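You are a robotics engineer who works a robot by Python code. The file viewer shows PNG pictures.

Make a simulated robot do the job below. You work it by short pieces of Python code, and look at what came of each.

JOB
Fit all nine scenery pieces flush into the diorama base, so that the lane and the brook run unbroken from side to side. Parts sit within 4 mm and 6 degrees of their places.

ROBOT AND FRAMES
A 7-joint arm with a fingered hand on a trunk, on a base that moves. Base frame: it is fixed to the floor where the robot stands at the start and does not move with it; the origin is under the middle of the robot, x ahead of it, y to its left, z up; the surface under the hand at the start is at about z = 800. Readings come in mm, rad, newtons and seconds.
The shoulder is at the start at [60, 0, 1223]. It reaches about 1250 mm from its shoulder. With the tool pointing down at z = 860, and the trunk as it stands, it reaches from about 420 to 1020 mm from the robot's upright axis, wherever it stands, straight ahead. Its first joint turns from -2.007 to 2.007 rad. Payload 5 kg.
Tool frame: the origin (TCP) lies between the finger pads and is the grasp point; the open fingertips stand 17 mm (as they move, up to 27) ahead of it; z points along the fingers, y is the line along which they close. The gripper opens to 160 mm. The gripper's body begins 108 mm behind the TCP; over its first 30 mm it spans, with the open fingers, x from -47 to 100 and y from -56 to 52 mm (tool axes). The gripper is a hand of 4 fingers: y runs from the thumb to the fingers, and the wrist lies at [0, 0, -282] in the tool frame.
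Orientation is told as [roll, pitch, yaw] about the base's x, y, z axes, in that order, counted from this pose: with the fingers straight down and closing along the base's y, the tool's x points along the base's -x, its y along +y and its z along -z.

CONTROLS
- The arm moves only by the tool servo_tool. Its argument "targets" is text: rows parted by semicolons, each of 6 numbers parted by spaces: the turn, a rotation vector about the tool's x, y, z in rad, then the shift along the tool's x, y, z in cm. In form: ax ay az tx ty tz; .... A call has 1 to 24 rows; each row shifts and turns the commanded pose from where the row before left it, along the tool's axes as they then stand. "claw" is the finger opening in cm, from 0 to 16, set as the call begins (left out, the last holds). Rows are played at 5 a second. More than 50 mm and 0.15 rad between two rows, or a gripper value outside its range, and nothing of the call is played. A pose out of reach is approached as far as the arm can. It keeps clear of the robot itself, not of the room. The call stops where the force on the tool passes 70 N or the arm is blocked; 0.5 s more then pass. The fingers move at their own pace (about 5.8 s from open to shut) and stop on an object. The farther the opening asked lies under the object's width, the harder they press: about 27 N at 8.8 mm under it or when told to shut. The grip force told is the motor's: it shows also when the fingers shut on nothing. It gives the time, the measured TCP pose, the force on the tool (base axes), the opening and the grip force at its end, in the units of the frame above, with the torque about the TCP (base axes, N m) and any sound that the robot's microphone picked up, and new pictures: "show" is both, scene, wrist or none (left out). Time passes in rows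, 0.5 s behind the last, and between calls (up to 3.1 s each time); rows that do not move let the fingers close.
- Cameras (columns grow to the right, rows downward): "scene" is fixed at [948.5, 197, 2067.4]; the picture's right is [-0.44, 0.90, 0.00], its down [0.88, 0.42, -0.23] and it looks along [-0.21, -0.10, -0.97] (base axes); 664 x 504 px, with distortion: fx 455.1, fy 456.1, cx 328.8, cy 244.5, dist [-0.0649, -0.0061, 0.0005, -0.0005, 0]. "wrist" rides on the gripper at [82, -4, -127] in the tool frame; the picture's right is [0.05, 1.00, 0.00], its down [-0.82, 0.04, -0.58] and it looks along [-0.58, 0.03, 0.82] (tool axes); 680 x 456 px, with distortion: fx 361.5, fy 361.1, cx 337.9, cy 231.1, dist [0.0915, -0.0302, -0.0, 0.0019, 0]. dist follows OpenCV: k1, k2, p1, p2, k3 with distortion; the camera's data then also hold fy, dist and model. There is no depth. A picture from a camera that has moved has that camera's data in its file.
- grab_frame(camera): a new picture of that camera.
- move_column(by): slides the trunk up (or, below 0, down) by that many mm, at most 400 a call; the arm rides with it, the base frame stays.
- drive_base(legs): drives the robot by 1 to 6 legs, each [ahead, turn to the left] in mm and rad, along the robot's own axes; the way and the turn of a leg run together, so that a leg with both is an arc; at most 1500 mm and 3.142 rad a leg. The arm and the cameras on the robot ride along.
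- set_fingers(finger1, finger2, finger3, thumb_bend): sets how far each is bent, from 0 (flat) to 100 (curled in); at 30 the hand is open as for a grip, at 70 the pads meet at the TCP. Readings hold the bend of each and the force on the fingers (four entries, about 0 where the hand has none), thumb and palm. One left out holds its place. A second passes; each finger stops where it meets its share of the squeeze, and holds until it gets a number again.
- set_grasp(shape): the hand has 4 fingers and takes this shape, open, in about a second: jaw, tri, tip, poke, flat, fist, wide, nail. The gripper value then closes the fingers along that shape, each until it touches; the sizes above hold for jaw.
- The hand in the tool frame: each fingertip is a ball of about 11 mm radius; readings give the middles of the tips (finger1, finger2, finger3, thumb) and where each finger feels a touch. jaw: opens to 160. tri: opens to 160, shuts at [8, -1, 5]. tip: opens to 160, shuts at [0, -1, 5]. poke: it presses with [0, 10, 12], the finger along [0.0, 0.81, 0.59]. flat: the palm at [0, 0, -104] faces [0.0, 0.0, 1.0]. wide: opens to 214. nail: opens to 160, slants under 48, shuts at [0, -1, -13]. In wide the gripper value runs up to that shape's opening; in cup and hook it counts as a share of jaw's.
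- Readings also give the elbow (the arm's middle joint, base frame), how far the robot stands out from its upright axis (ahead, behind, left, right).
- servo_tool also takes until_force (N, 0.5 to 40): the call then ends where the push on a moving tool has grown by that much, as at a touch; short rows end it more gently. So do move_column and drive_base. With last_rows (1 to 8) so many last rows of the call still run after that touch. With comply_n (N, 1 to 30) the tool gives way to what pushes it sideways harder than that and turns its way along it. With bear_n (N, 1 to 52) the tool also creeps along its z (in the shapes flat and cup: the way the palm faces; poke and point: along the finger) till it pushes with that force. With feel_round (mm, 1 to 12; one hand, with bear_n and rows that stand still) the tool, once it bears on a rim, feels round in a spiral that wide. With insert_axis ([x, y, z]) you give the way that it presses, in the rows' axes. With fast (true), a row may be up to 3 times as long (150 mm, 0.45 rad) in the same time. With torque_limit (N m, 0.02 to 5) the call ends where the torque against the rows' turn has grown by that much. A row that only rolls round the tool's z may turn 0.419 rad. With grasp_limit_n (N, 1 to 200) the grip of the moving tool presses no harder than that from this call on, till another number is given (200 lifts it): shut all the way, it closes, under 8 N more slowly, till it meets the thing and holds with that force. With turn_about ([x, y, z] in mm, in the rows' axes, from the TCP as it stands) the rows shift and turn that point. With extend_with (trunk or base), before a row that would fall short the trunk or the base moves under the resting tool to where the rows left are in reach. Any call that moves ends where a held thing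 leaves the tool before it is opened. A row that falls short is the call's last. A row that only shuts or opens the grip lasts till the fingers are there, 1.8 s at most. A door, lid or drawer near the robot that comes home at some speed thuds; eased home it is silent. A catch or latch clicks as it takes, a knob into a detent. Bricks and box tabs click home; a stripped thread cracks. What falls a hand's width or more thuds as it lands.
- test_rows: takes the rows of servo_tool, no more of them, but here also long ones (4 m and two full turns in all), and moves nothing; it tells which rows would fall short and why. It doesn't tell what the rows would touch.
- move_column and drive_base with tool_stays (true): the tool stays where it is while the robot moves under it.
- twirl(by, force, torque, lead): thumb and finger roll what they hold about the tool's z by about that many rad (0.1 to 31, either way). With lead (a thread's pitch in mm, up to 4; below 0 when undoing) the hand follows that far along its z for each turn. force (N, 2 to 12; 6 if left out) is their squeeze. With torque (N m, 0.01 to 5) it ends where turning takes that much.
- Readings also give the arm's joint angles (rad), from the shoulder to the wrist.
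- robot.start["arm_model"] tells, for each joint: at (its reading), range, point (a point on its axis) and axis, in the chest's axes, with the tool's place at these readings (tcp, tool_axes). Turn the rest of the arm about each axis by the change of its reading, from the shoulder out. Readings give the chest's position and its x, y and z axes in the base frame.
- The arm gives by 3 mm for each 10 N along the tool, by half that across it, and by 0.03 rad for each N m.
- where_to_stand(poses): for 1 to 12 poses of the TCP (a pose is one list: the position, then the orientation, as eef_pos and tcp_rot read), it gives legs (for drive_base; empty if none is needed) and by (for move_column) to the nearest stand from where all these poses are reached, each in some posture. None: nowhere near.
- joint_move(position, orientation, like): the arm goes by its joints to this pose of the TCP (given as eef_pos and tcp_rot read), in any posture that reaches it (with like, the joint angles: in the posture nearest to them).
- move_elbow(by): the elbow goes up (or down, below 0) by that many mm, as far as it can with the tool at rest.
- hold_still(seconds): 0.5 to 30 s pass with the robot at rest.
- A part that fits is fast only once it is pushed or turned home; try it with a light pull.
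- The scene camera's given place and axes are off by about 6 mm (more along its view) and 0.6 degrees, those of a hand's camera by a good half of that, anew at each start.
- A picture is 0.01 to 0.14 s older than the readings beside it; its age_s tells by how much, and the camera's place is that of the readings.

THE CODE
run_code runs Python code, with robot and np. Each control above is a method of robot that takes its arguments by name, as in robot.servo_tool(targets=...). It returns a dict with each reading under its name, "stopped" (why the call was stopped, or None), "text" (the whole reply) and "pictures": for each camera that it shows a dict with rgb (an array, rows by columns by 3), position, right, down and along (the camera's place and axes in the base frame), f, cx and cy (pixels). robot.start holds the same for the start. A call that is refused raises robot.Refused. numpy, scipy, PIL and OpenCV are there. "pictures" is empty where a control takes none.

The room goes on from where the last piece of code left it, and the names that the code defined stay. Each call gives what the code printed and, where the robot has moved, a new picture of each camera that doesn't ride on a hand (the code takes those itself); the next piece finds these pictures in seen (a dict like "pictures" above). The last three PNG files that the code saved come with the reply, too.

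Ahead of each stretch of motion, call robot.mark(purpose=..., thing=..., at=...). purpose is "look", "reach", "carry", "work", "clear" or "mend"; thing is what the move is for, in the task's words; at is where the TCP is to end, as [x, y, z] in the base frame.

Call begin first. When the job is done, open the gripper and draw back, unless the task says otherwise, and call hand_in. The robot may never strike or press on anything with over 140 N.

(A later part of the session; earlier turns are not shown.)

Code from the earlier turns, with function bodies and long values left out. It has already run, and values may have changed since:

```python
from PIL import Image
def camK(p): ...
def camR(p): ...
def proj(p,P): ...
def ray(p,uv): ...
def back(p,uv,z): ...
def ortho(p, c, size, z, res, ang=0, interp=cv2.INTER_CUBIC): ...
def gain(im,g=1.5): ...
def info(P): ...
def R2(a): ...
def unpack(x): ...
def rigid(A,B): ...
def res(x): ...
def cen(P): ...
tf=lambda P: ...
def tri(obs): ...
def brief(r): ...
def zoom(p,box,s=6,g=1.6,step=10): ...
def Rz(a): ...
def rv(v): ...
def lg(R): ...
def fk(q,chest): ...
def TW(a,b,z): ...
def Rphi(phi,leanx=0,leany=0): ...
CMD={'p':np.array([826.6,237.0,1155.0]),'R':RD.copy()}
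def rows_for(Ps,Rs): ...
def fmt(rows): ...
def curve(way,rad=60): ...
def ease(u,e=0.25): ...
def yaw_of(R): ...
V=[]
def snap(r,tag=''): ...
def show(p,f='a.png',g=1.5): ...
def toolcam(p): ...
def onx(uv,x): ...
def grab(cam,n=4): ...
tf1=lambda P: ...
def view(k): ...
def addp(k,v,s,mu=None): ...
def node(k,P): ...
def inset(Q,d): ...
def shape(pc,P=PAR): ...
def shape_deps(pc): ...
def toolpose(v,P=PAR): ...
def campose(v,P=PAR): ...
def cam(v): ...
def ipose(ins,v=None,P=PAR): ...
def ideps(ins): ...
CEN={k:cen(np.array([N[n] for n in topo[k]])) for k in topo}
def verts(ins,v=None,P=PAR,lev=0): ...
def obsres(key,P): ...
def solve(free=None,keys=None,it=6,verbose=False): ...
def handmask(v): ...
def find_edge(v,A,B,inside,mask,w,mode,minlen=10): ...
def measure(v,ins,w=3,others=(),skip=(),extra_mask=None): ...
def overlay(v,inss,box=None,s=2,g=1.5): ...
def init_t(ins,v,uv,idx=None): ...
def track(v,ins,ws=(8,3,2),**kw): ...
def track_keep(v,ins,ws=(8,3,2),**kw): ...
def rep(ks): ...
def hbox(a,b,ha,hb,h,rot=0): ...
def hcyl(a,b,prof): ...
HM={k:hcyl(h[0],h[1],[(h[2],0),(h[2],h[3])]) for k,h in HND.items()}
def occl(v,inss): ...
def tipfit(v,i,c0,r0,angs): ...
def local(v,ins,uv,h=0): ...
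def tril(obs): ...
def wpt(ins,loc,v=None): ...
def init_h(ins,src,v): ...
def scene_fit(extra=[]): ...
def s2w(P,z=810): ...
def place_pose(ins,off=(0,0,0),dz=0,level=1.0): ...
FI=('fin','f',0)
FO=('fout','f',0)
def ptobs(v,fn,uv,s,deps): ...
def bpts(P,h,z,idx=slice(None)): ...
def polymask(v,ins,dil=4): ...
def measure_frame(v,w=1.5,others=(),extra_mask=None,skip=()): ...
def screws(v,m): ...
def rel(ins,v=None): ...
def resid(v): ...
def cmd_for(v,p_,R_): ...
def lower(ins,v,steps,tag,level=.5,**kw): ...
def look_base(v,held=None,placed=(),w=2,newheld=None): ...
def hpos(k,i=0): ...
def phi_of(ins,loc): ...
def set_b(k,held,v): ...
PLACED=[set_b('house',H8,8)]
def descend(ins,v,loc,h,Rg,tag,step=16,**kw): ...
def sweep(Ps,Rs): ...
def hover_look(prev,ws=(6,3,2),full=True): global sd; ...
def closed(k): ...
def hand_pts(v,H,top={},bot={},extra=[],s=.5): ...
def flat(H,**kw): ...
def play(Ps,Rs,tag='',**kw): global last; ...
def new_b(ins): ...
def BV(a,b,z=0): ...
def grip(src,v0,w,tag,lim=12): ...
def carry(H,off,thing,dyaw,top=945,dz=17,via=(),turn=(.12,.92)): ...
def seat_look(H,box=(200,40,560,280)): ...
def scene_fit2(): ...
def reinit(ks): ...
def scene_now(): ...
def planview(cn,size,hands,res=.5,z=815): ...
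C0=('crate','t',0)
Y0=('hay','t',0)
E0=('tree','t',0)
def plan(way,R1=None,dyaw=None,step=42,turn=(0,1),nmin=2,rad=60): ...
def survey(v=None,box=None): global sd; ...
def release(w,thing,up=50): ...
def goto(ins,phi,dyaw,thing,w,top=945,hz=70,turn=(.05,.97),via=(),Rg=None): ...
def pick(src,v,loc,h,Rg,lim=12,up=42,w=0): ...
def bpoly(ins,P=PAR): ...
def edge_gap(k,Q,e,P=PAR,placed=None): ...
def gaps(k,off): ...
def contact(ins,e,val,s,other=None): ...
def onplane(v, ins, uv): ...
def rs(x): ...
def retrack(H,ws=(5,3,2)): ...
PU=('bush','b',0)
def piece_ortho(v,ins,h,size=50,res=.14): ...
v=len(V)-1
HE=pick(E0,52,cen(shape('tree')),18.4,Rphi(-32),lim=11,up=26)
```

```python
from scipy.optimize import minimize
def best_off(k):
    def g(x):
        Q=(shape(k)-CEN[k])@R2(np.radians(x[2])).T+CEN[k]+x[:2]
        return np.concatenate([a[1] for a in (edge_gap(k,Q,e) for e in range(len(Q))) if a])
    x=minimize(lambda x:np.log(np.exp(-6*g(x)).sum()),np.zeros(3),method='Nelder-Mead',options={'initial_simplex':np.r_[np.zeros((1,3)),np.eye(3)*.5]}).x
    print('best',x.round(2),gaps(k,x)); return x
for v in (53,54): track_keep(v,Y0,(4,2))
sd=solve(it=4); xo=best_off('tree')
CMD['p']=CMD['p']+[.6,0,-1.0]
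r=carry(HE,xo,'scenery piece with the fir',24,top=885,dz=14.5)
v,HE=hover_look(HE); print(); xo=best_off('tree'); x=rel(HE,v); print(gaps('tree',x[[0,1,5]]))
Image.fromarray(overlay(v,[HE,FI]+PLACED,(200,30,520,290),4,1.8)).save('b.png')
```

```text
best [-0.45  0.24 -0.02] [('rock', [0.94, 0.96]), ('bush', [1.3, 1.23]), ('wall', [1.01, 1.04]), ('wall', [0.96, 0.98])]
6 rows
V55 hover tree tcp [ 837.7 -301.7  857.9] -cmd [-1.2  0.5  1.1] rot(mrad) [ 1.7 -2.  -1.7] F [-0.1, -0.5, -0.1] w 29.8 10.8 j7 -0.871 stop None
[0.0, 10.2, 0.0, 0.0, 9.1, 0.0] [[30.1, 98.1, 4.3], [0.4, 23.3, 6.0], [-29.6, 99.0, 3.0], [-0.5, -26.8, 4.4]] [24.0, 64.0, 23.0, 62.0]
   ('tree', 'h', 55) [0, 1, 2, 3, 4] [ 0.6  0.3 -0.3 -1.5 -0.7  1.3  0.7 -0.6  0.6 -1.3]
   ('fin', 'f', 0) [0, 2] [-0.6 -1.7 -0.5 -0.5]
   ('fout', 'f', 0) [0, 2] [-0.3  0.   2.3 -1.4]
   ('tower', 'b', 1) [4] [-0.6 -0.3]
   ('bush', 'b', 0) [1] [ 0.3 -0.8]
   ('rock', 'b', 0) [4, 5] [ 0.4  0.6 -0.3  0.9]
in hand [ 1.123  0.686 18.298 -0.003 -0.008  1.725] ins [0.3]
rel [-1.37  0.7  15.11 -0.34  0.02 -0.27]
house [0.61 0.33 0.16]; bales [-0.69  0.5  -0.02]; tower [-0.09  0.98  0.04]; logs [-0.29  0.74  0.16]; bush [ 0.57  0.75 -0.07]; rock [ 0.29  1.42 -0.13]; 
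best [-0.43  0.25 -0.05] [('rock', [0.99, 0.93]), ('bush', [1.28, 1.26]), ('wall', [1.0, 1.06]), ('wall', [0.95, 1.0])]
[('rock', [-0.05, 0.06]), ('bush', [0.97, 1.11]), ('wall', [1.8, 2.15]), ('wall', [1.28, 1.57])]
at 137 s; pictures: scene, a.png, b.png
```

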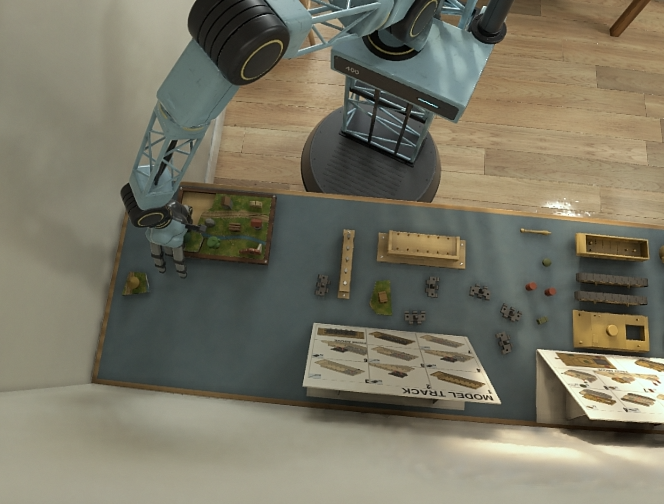

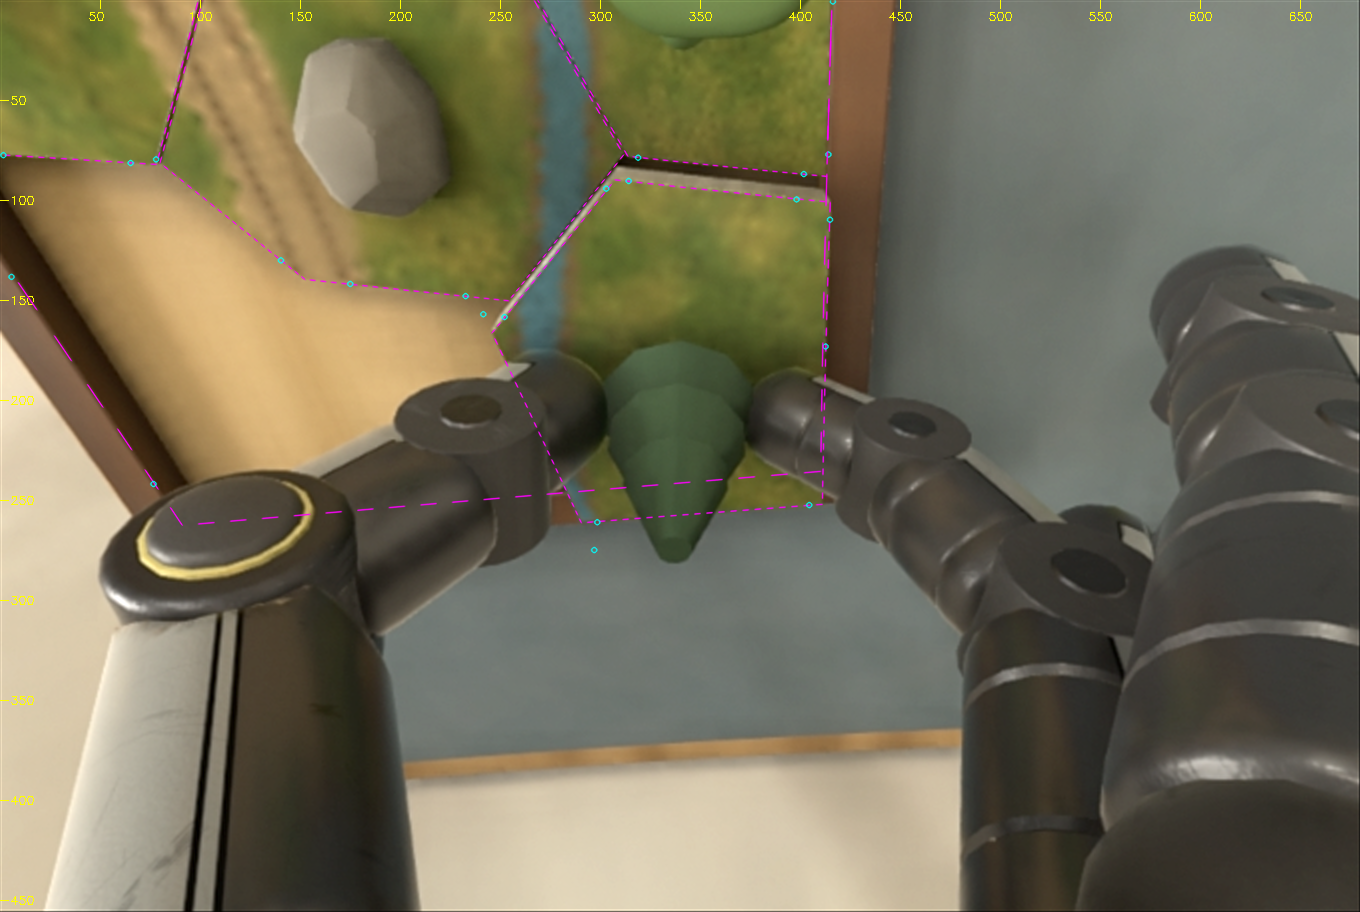

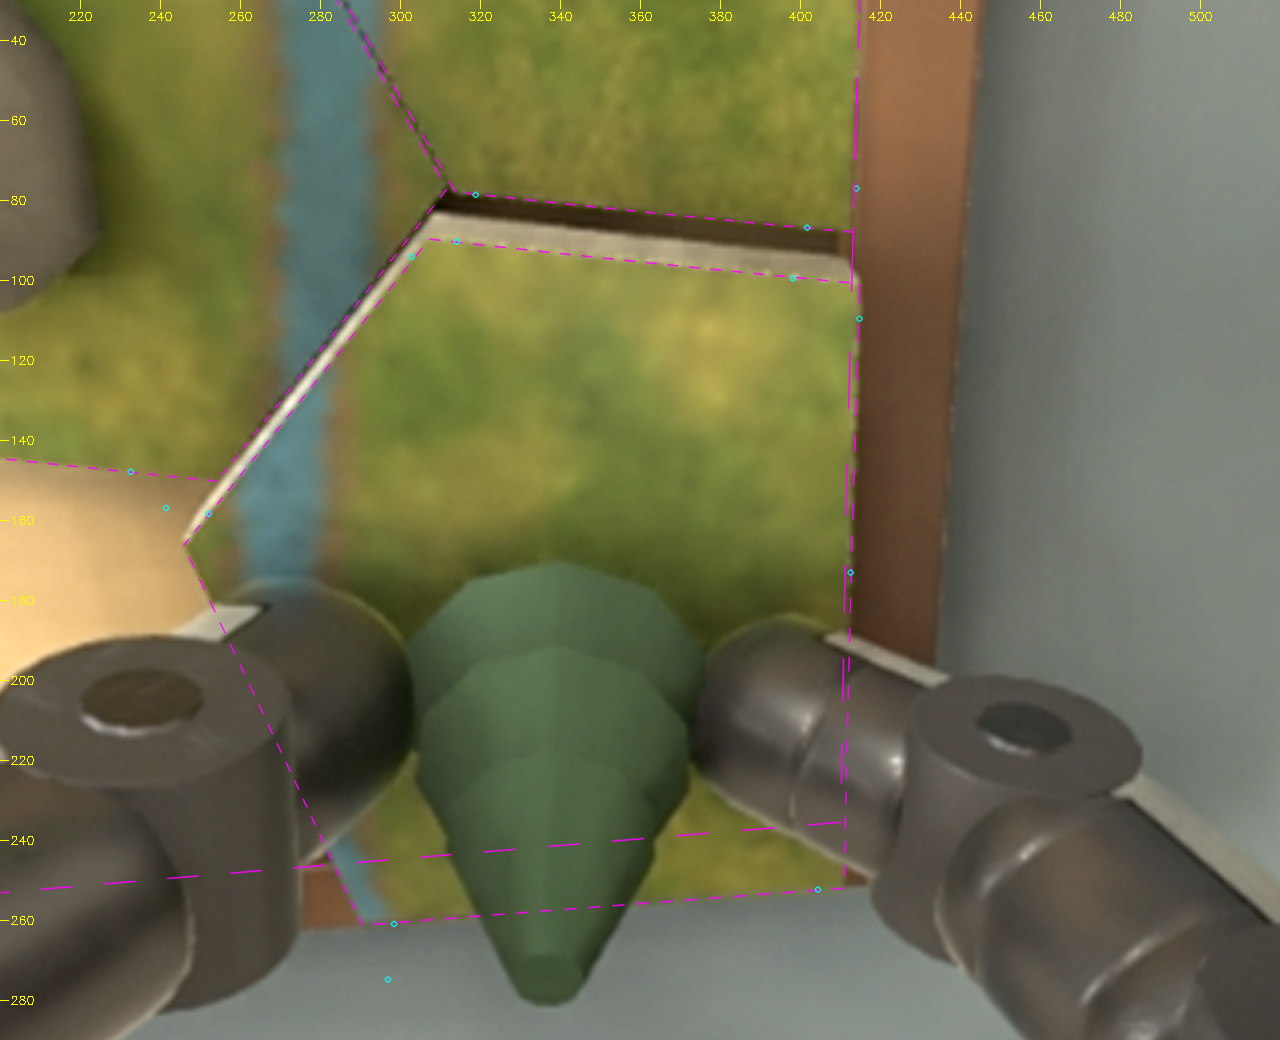

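```python
r=lower(HE,v,[(xo[0]+.2,xo[1]-.1,xo[2],13),(xo[0]+.2,xo[1]-.1,xo[2],10.8)],'tree near',level=.7,until_force=3)
v,HE=hover_look(HE,(2,2)); print(); x=rel(HE,v); print(gaps('tree',x[[0,1,5]]))
```

```text
V56 tree near tcp [ 840.7 -302.6  853.8] -cmd [ 0.5 -0.3  1.3] rot(mrad) [-1.3 -5.1  1. ] F [-0.3, 0.4, -1.2] w 29.8 11.5 j7 -0.876 stop None
   ('tree', 'h', 56) [0, 1, 2, 3, 4] [ 0.2 -0.1  0.8 -0.6 -0.4  0.3  0.5 -0.3 -0.  -0.1]
   ('fin', 'f', 0) [0, 2] [-0.7 -1.5 -1.3 -0.4]
   ('fout', 'f', 0) [0, 2, 3] [-0.1  0.4  1.8 -1.6 -0.7 -0.3]
   ('tower', 'b', 1) [4] [-0.4  0.3]
   ('bush', 'b', 0) [1] [-0.4 -0.7]
   ('rock', 'b', 0) [4, 5] [ 1.1 -0.2 -0.3  0.7]
in hand [ 1.297  0.516 18.148  0.008  0.     1.725] ins [0.3]
rel [ 0.01 -0.01 10.99  0.04 -0.64  0.12]
house [0.61 0.34 0.15]; bales [-0.69  0.52 -0.02]; tower [-0.1   1.    0.01]; logs [-0.29  0.76  0.16]; bush [ 0.59  0.73 -0.06]; rock [ 0.3   1.48 -0.15]; 
[('rock', [1.58, 1.38]), ('bush', [1.48, 1.35]), ('wall', [0.68, 0.52]), ('wall', [0.81, 0.68])]
at 138 s; pictures: scene, a.png
```

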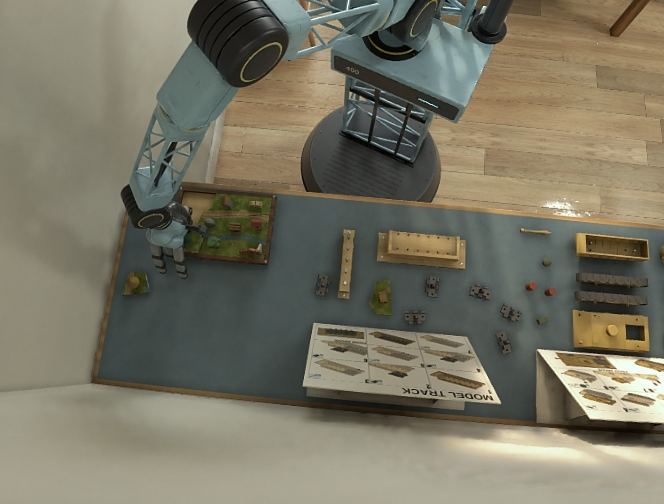

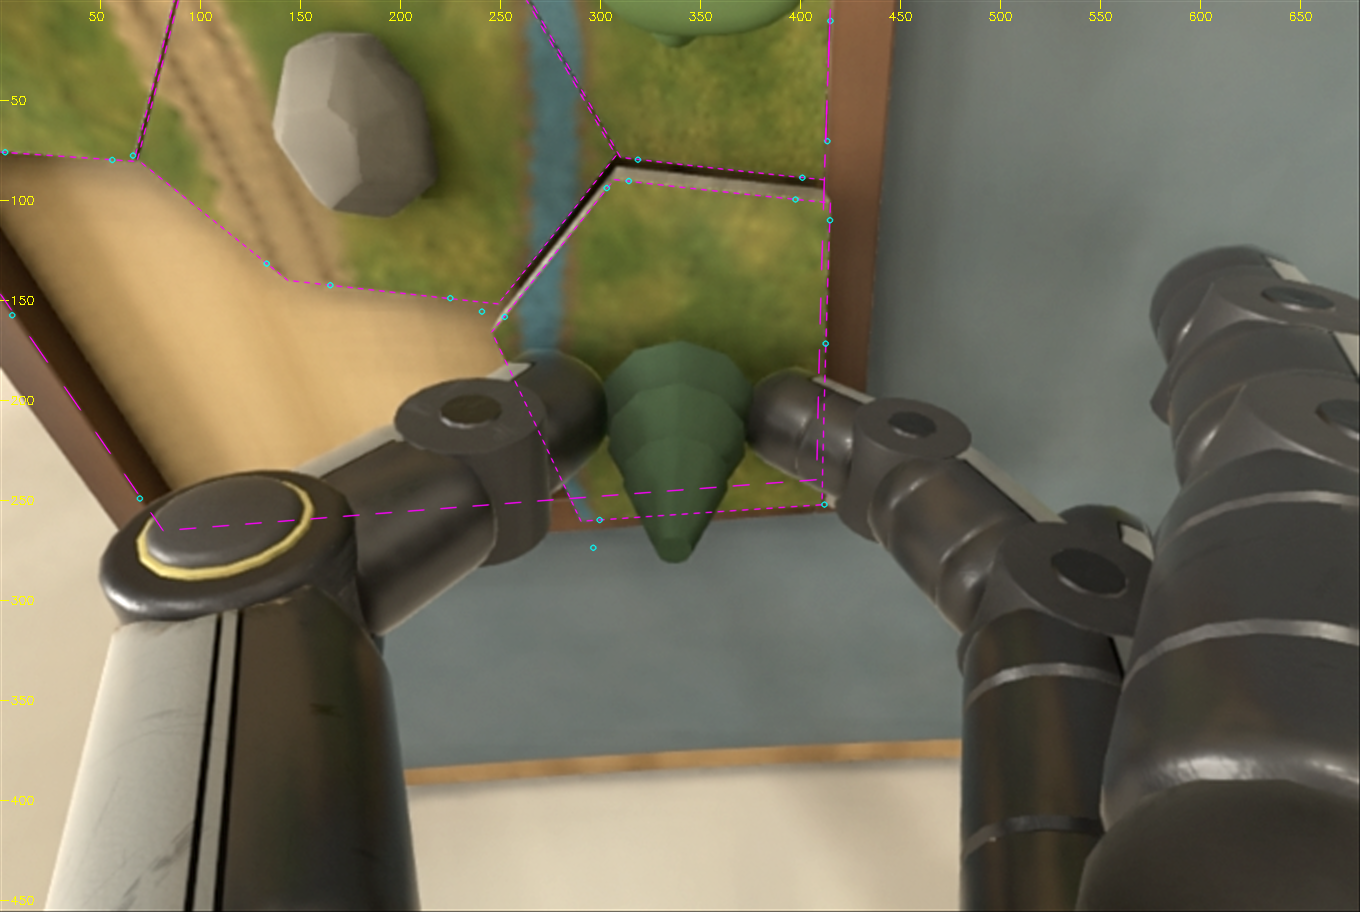

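```python
r=lower(HE,v,[(-.35,.2,0,9.3),(-.35,.2,0,7.5),(-.3,.2,0,5),(0,.3,0,2.5),(.7,.5,0,.8),(1.5,.6,0,-.1),(1.8,.6,0,-.9)],'tree down',level=.7,until_force=4); print(r['finger forces'],r['fingertips'])
v,G=seat_look(HE,(170,40,530,290))
```

```text
V57 tree down tcp [ 841.  -300.5  841.9] -cmd [-0.7  0.7  0.9] rot(mrad) [-0.1 -2.1  4.8] F [-1.7, 0.4, 0.6] w 29.8 10.7 j7 -0.866 stop stopped in row 7: the force on the tool changed by as much as was asked; the commanded pose now lies on the row's line, as far along as the tool got
clock: 140.3
eef_pos: [841.8, -301.5, 841.7]
tcp_rot: [-0.007, 0.002, -1.356]
force: [-1.7, 0.4, 0.6]
ft_torque: [-0.02, 0.06, -0.01]
grip_width: 29.8
finger_force: 10.7
shape: tip
bend: [24.0, 64.0, 23.0, 62.0]
finger forces: [0.0, 10.1, 0.1, 0.0, 10.9, 0.1]
fingertips: [[30.1, 98.1, 4.3], [0.4, 23.3, 6.0], [-29.6, 99.0, 3.0], [-0.6, -28.3, 4.2]]
touch: [-, [1.1, 16.1, 4.1], -, [-1.1, -18.5, 5.6]]
joint angles: [0.283, 0.951, -0.211, 1.618, 0.293, 0.613, -0.866]
elbow: [599.1, -131.0, 1478.7]
joints allow a turn about the tool's z of: [4.363, -3.142]
trunk travel left (down, up): [-578.0, 412.0]
robot x, y, heading: [128.7, 0.1, -0.002]
stands out: [830.0, 310.0, 350.0, 368.0]
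chest position: [130.0, 0.1, 1222.9]
chest axes: [[1.0, 0.0, 0.0], [0.0, 1.0, 0.0001], [0.0, -0.0001, 1.0]]
stopped in row 7: the force on the tool changed by as much as was asked; the commanded pose now lies on the row's line, as far along as the tool got
[0.0, 10.1, 0.1, 0.0, 10.9, 0.1] [[30.1, 98.1, 4.3], [0.4, 23.3, 6.0], [-29.6, 99.0, 3.0], [-0.6, -28.3, 4.2]]
rel [ 0.83  1.94  0.98 -0.29 -0.47  0.23] in hand [ 2.179  0.116 17.212  0.017 -0.005  1.726]
at 140 s; pictures: scene, a.png
```

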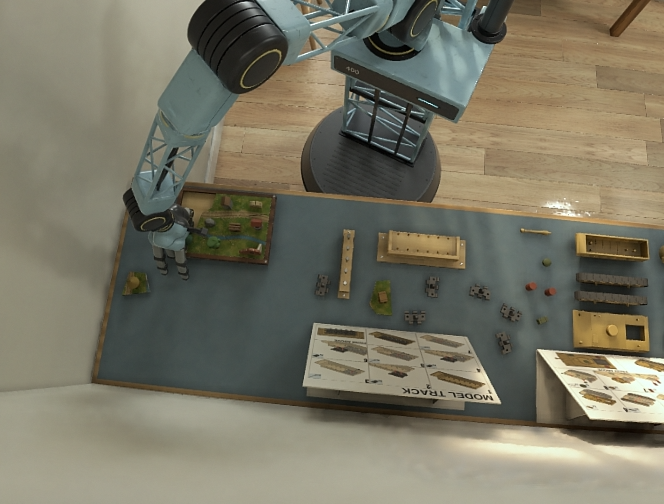

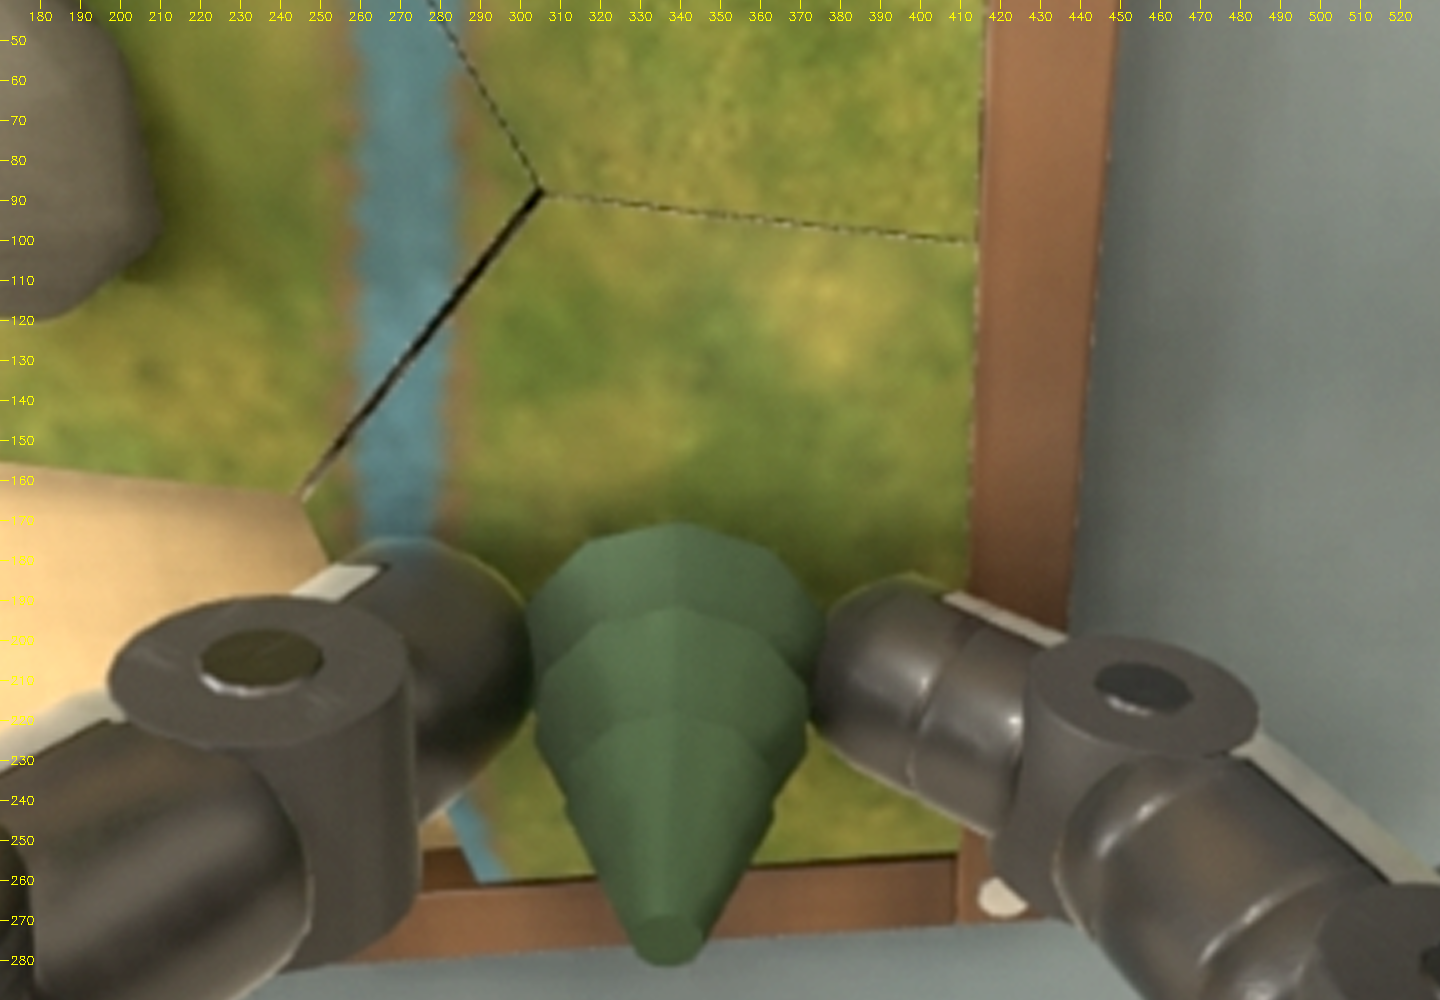

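```python
PE=('tree','b',0); addp(PE,[.6,1,0],np.array([5,5,.04])); PLACED.append(PE); contact(PE,3,.1,.15); contact(PE,2,.35,.2,PU)
r=release(4.8,'scenery piece with the fir',up=64); v_rel=len(V)-1; survey()
if not r['stopped'] and max(r['finger forces'])<.5:
    r=goto(C0,-161,-153,'scenery piece with the crate',4.4,top=935,hz=68)
    v=len(V)-1; HM['crate']=hbox(*cen(shape('crate')),13,16,24,6); track_keep(v,C0,(8,3,2)); sd=solve(it=4); resid(v)
    Image.fromarray(overlay(v,[C0])).save('a.png'); print(r['joint angles'])
```

```text
V58 release tcp [ 842.2 -300.1  906.8] -cmd [0.6 1.1 1.8] rot(mrad) [2.5 1.2 4.4] F [-0.4, 0.1, 0.6] w 48.8 0.1 j7 -0.845 stop None
[0.1, 0.0, 0.1, 0.0, 0.0, 0.1] [1.0, 58.0, 1.0, 58.0]
   ('fout', 'f', 0) [0, 2, 3] [-0.1  0.3  0.6 -0.  -0.2 -0.6]
   ('tower', 'b', 1) [4] [-0.2  0.3]
   ('rock', 'b', 0) [4, 5] [ 0.6 -0.3 -0.5 -0.3]
   ('tree', 'b', 0) [0] [0.4 0.4]
house [0.63 0.35 0.15]; bales [-0.67  0.53 -0.03]; tower [-0.09  1.03 -0.  ]; logs [-0.29  0.78  0.15]; bush [ 0.58  0.76 -0.06]; rock [ 0.29  1.54 -0.13]; tree [ 0.58  1.04 -0.  ]; ins [0.31]
24 rows
(picture still changing)
(picture still changing)
(picture still changing)
V59 over crate tcp [742.4 256.5 880.5] -cmd [0.8 0.6 2.8] rot(mrad) [2.2 1.6 3. ] F [0.8, -0.1, 0.4] w 42.6 0.1 j7 2.051 stop None
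   ('crate', 't', 0) [0, 1, 2, 3, 4] [ 0.9  1.  -1.1 -1.2  0.5  4.9  0.8  0.1  0.2 -0.7]
[-1.025, 0.932, -0.768, 1.951, 1.03, 0.714, 2.051]
at 149 s; pictures: scene, b.png, a.png
```

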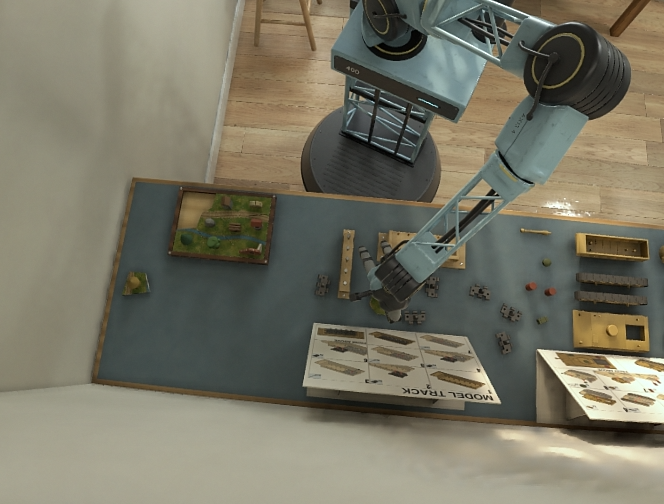

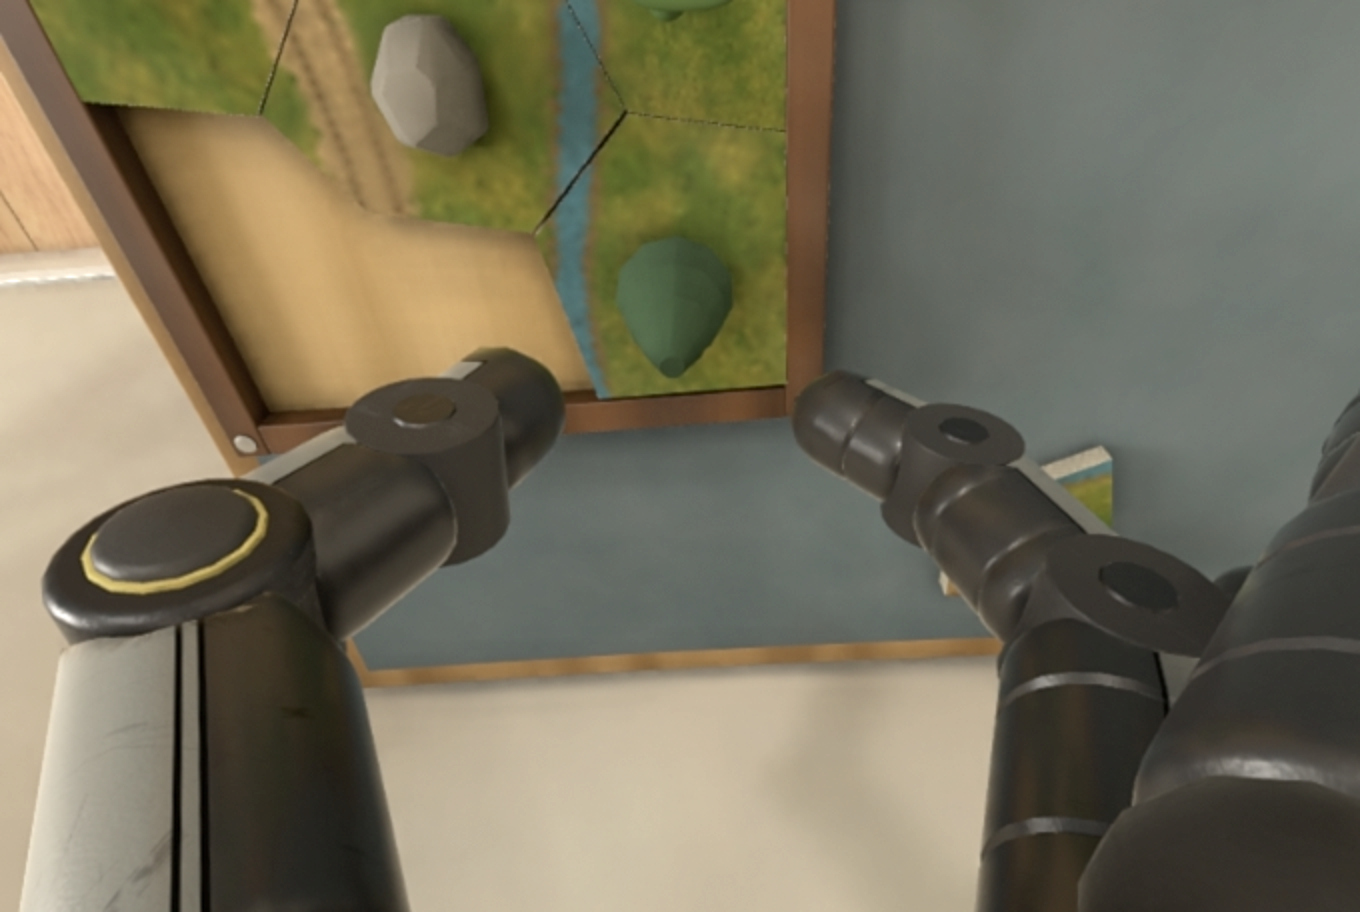

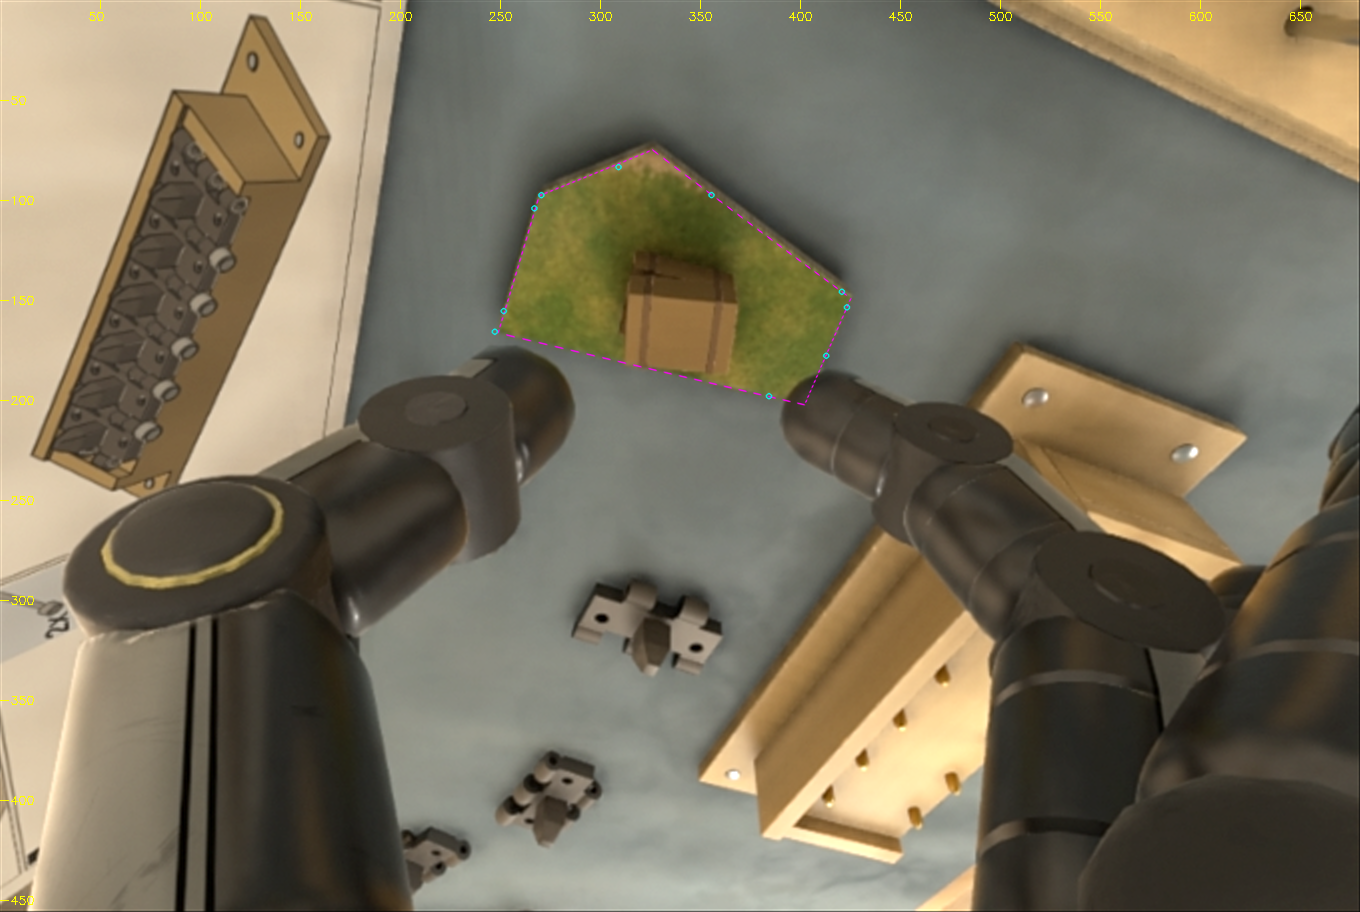

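```python
v=59; c=cam(v); t,R=toolpose(v); TL=lambda X:((X-t)@R)[:,:2].round(1).tolist()
print('jig plate',TL(back(c,[(510,172),(623,218)],806)),tf1(back(c,[(510,172),(623,218)],806)).tolist(),'block foot',TL(back(c,[(512,218),(592,248)],806)),tf1(back(c,[(512,218),(592,248),(377,380)],806)).tolist())
print('rack foot',TL(back(c,[(505,1),(679,91)],801)),tf1(back(c,[(505,1),(679,91)],801)).tolist())
for h in (22,24,26): print(h,local(v,C0,[(314,146),(369,152),(364,187),(313,181)],h)[:,:2].round(1).tolist(),local(v,C0,[(314,146),(369,152),(364,187),(313,181)],h)[:,:2].mean(0).round(1))
print(cen(shape('crate')))
for ph in (-161,-159): print(ph,[tf1(t+Rphi(ph)@np.array(f_)).tolist() for f_ in [(30,124,-14),(-30,124,-14)]])
```

```text
jig plate [[-12.5, 103.3], [-41.4, 183.4]] [[683.3, -44.7], [598.1, -43.7]] block foot [[-45.0, 115.5], [-66.4, 175.8]] [[661.0, -18.0], [597.1, -17.7], [661.2, 182.8]]
rack foot [[71.3, 73.3], [34.7, 175.4]] [[739.1, -114.0], [630.6, -113.0]]
22 [[-57.7, -66.1], [-53.6, -94.2], [-73.7, -97.8], [-77.3, -69.9]] [-65.6 -82. ]
24 [[-56.8, -66.1], [-52.8, -93.8], [-72.7, -97.3], [-76.2, -69.8]] [-64.7 -81.8]
26 [[-56.0, -66.0], [-52.1, -93.4], [-71.7, -96.9], [-75.1, -69.7]] [-63.7 -81.5]
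[-64.38566011 -80.34863199]
-161 [[677.5, -91.6], [657.9, -34.8]]
-159 [[679.9, -95.3], [658.4, -39.2]]
at 149 s; pictures: none, as the robot has not moved
```

```python
HM['crate']=hbox(-64.4,-81,14,17,26,5)
HC=pick(C0,59,[-64.4,-81.3],23.5,Rphi(-160),lim=12,up=50)
```

```text
V60 at crate tcp [740.7 257.3 832.5] -cmd [-0.8  0.6  2.1] rot(mrad) [ 5.   3.6 -1.6] F [-1.2, 0.2, 0.0] w 42.6 0.0 j7 1.998 stop None
   ('crate', 't', 0) [0, 1, 2, 3] [ 0.2  0.6  0.  -1.1  2.4  4.2  0.4 -1.6]
before [ 0.362 -0.105 22.41   0.     0.003  2.93 ]
V61 lift crate tcp [741.8 258.5 883.4] -cmd [0.3 1.8 3. ] rot(mrad) [ 5.5  2.9 -2.1] F [-0.9, -0.1, 0.0] w 23.8 12.0 j7 2.049 stop None
[0.0, 10.6, 0.0, 0.1, 9.9, 0.1] [[30.2, 96.0, 4.4], [0.0, 23.6, 6.2], [-30.1, 95.3, 5.1], [0.0, -23.1, 3.6]] [27.0, 64.0, 27.0, 64.0] [None, [0.2, 14.6, 6.3], None, [-0.7, -13.6, 6.7]]
after [ 0.562  0.581 22.737  0.003  0.012  2.947]
   ('crate', 'h', 'g60') [1, 2, 3] [-0.3  0.4 -0.2 -0.   0.3 -0.2]
at 154 s; pictures: scene, b.png, a.png
```

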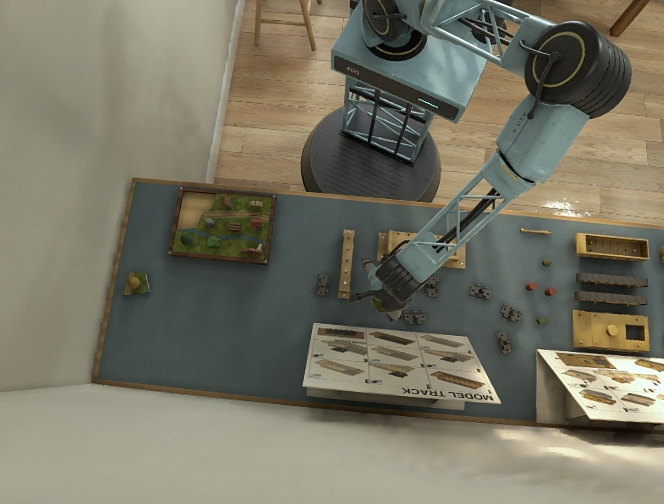

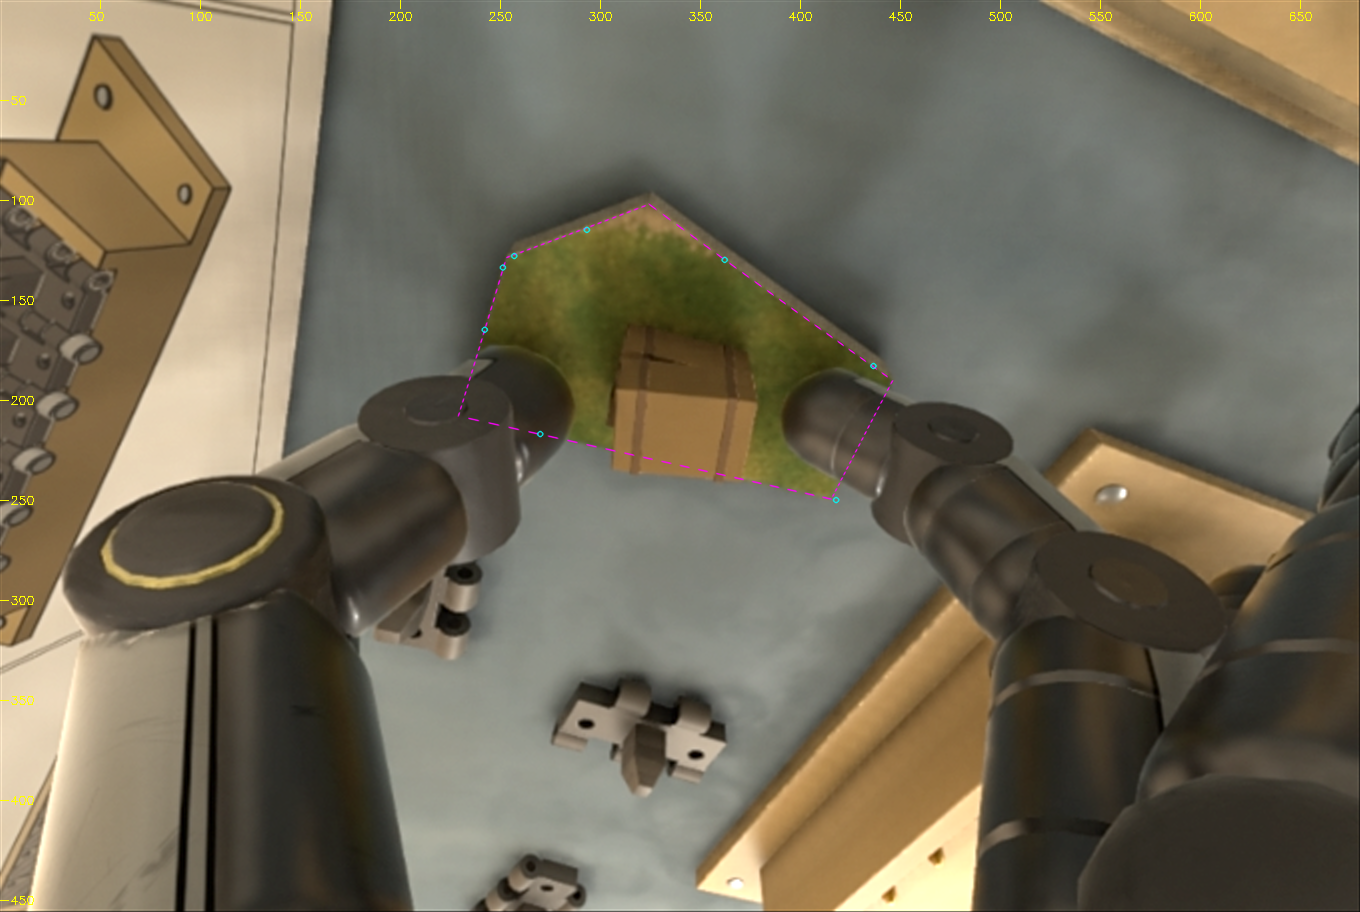

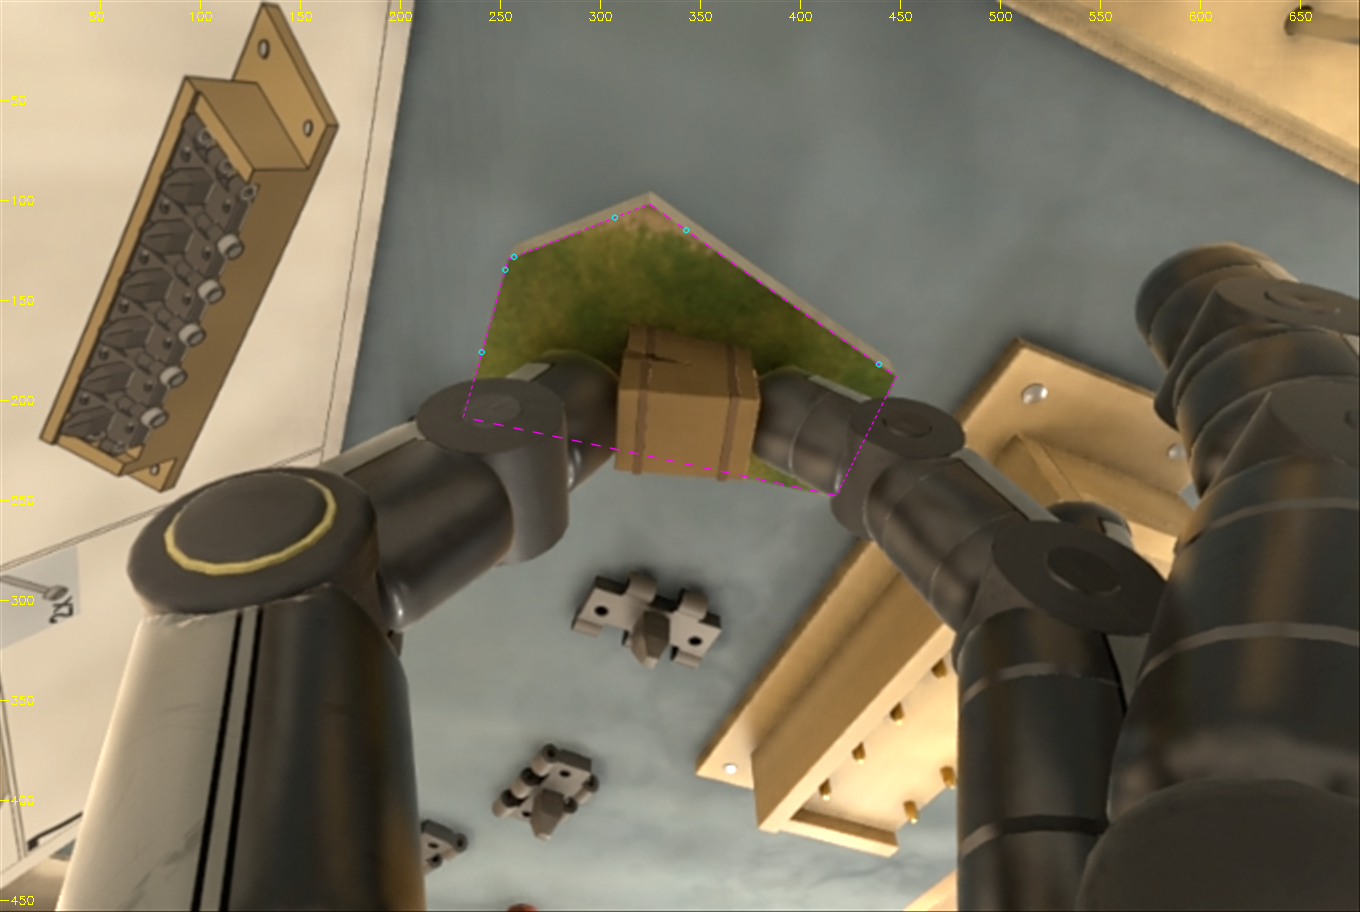

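```python
sd=solve(it=4); xo=best_off('crate')
CMD['p']=CMD['p']+[-.6,-.2,1.5]
r=carry(HC,xo,'scenery piece with the crate',82,top=940,dz=15)
v,HC=hover_look(HC); print(); xo=best_off('crate'); x=rel(HC,v); print(gaps('crate',x[[0,1,5]])); rep([HC,('v',v)])
Image.fromarray(overlay(v,[HC,FI,FO]+PLACED,(170,60,510,290),4,1.8)).save('b.png')
```

```text
best [0.52 0.35 0.06] [('wall', [1.26, 1.17]), ('tower', [1.06, 1.1]), ('rock', [1.26, 1.21]), ('wall', [1.07, 1.03])]
24 rows
(picture still changing)
(picture still changing)
V62 hover crate tcp [ 723.3 -334.4  860.6] -cmd [ 0.6  1.2 -0.9] rot(mrad) [ 2.  -3.1 -0.6] F [-0.2, -0.2, -0.9] w 22.6 12.4 j7 -0.119 stop None
[0.1, 10.7, 0.0, 0.0, 10.5, 0.1] [[30.2, 96.0, 4.4], [-0.3, 21.4, 5.8], [-30.1, 94.3, 4.6], [0.9, -23.8, 3.7]] [27.0, 64.0, 27.0, 65.0]
   ('crate', 'h', 62) [1, 2, 3] [ 0.2 -0.3 -0.1  0.2 -0.2  0.1]
   ('fin', 'f', 0) [0, 3] [-2.2 -2.4  1.2  0.2]
   ('fout', 'f', 0) [0, 3] [ 2.8 -0.2 -0.2 -0.6]
   ('rock', 'b', 0) [4] [ 0.1 -0.1]
in hand [ 0.732  0.382 22.146  0.001  0.017  2.939] ins [0.31]
rel [ 0.94  1.01 14.28  0.18 -1.2  -0.47]
house [0.61 0.31 0.19]; bales [-0.72  0.44  0.  ]; tower [-0.06  0.9   0.11]; logs [-0.29  0.76  0.22]; bush [ 0.67  0.79 -0.05]; rock [ 0.42  1.55 -0.04]; tree [ 0.66  1.08 -0.  ]; 
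best [0.52 0.35 0.05] [('wall', [1.26, 1.17]), ('tower', [1.07, 1.11]), ('rock', [1.27, 1.22]), ('wall', [1.07, 1.04])]
[('wall', [1.24, 2.03]), ('tower', [0.06, 0.48]), ('rock', [0.31, 0.55]), ('wall', [1.62, 1.92])]
('crate', 'h', 62) [ 0.7321  0.382  22.1456  0.001   0.0175  2.9393] +- [0.3944 0.2268 1.2379 0.017  0.0267 0.0048]
('v', 62) [-0.0077  0.2523 -0.1576 -0.0001 -0.0001 -0.0008] +- [0.2269 0.1466 0.2116 0.0011 0.0011 0.001 ]
at 159 s; pictures: scene, a.png, b.png
```

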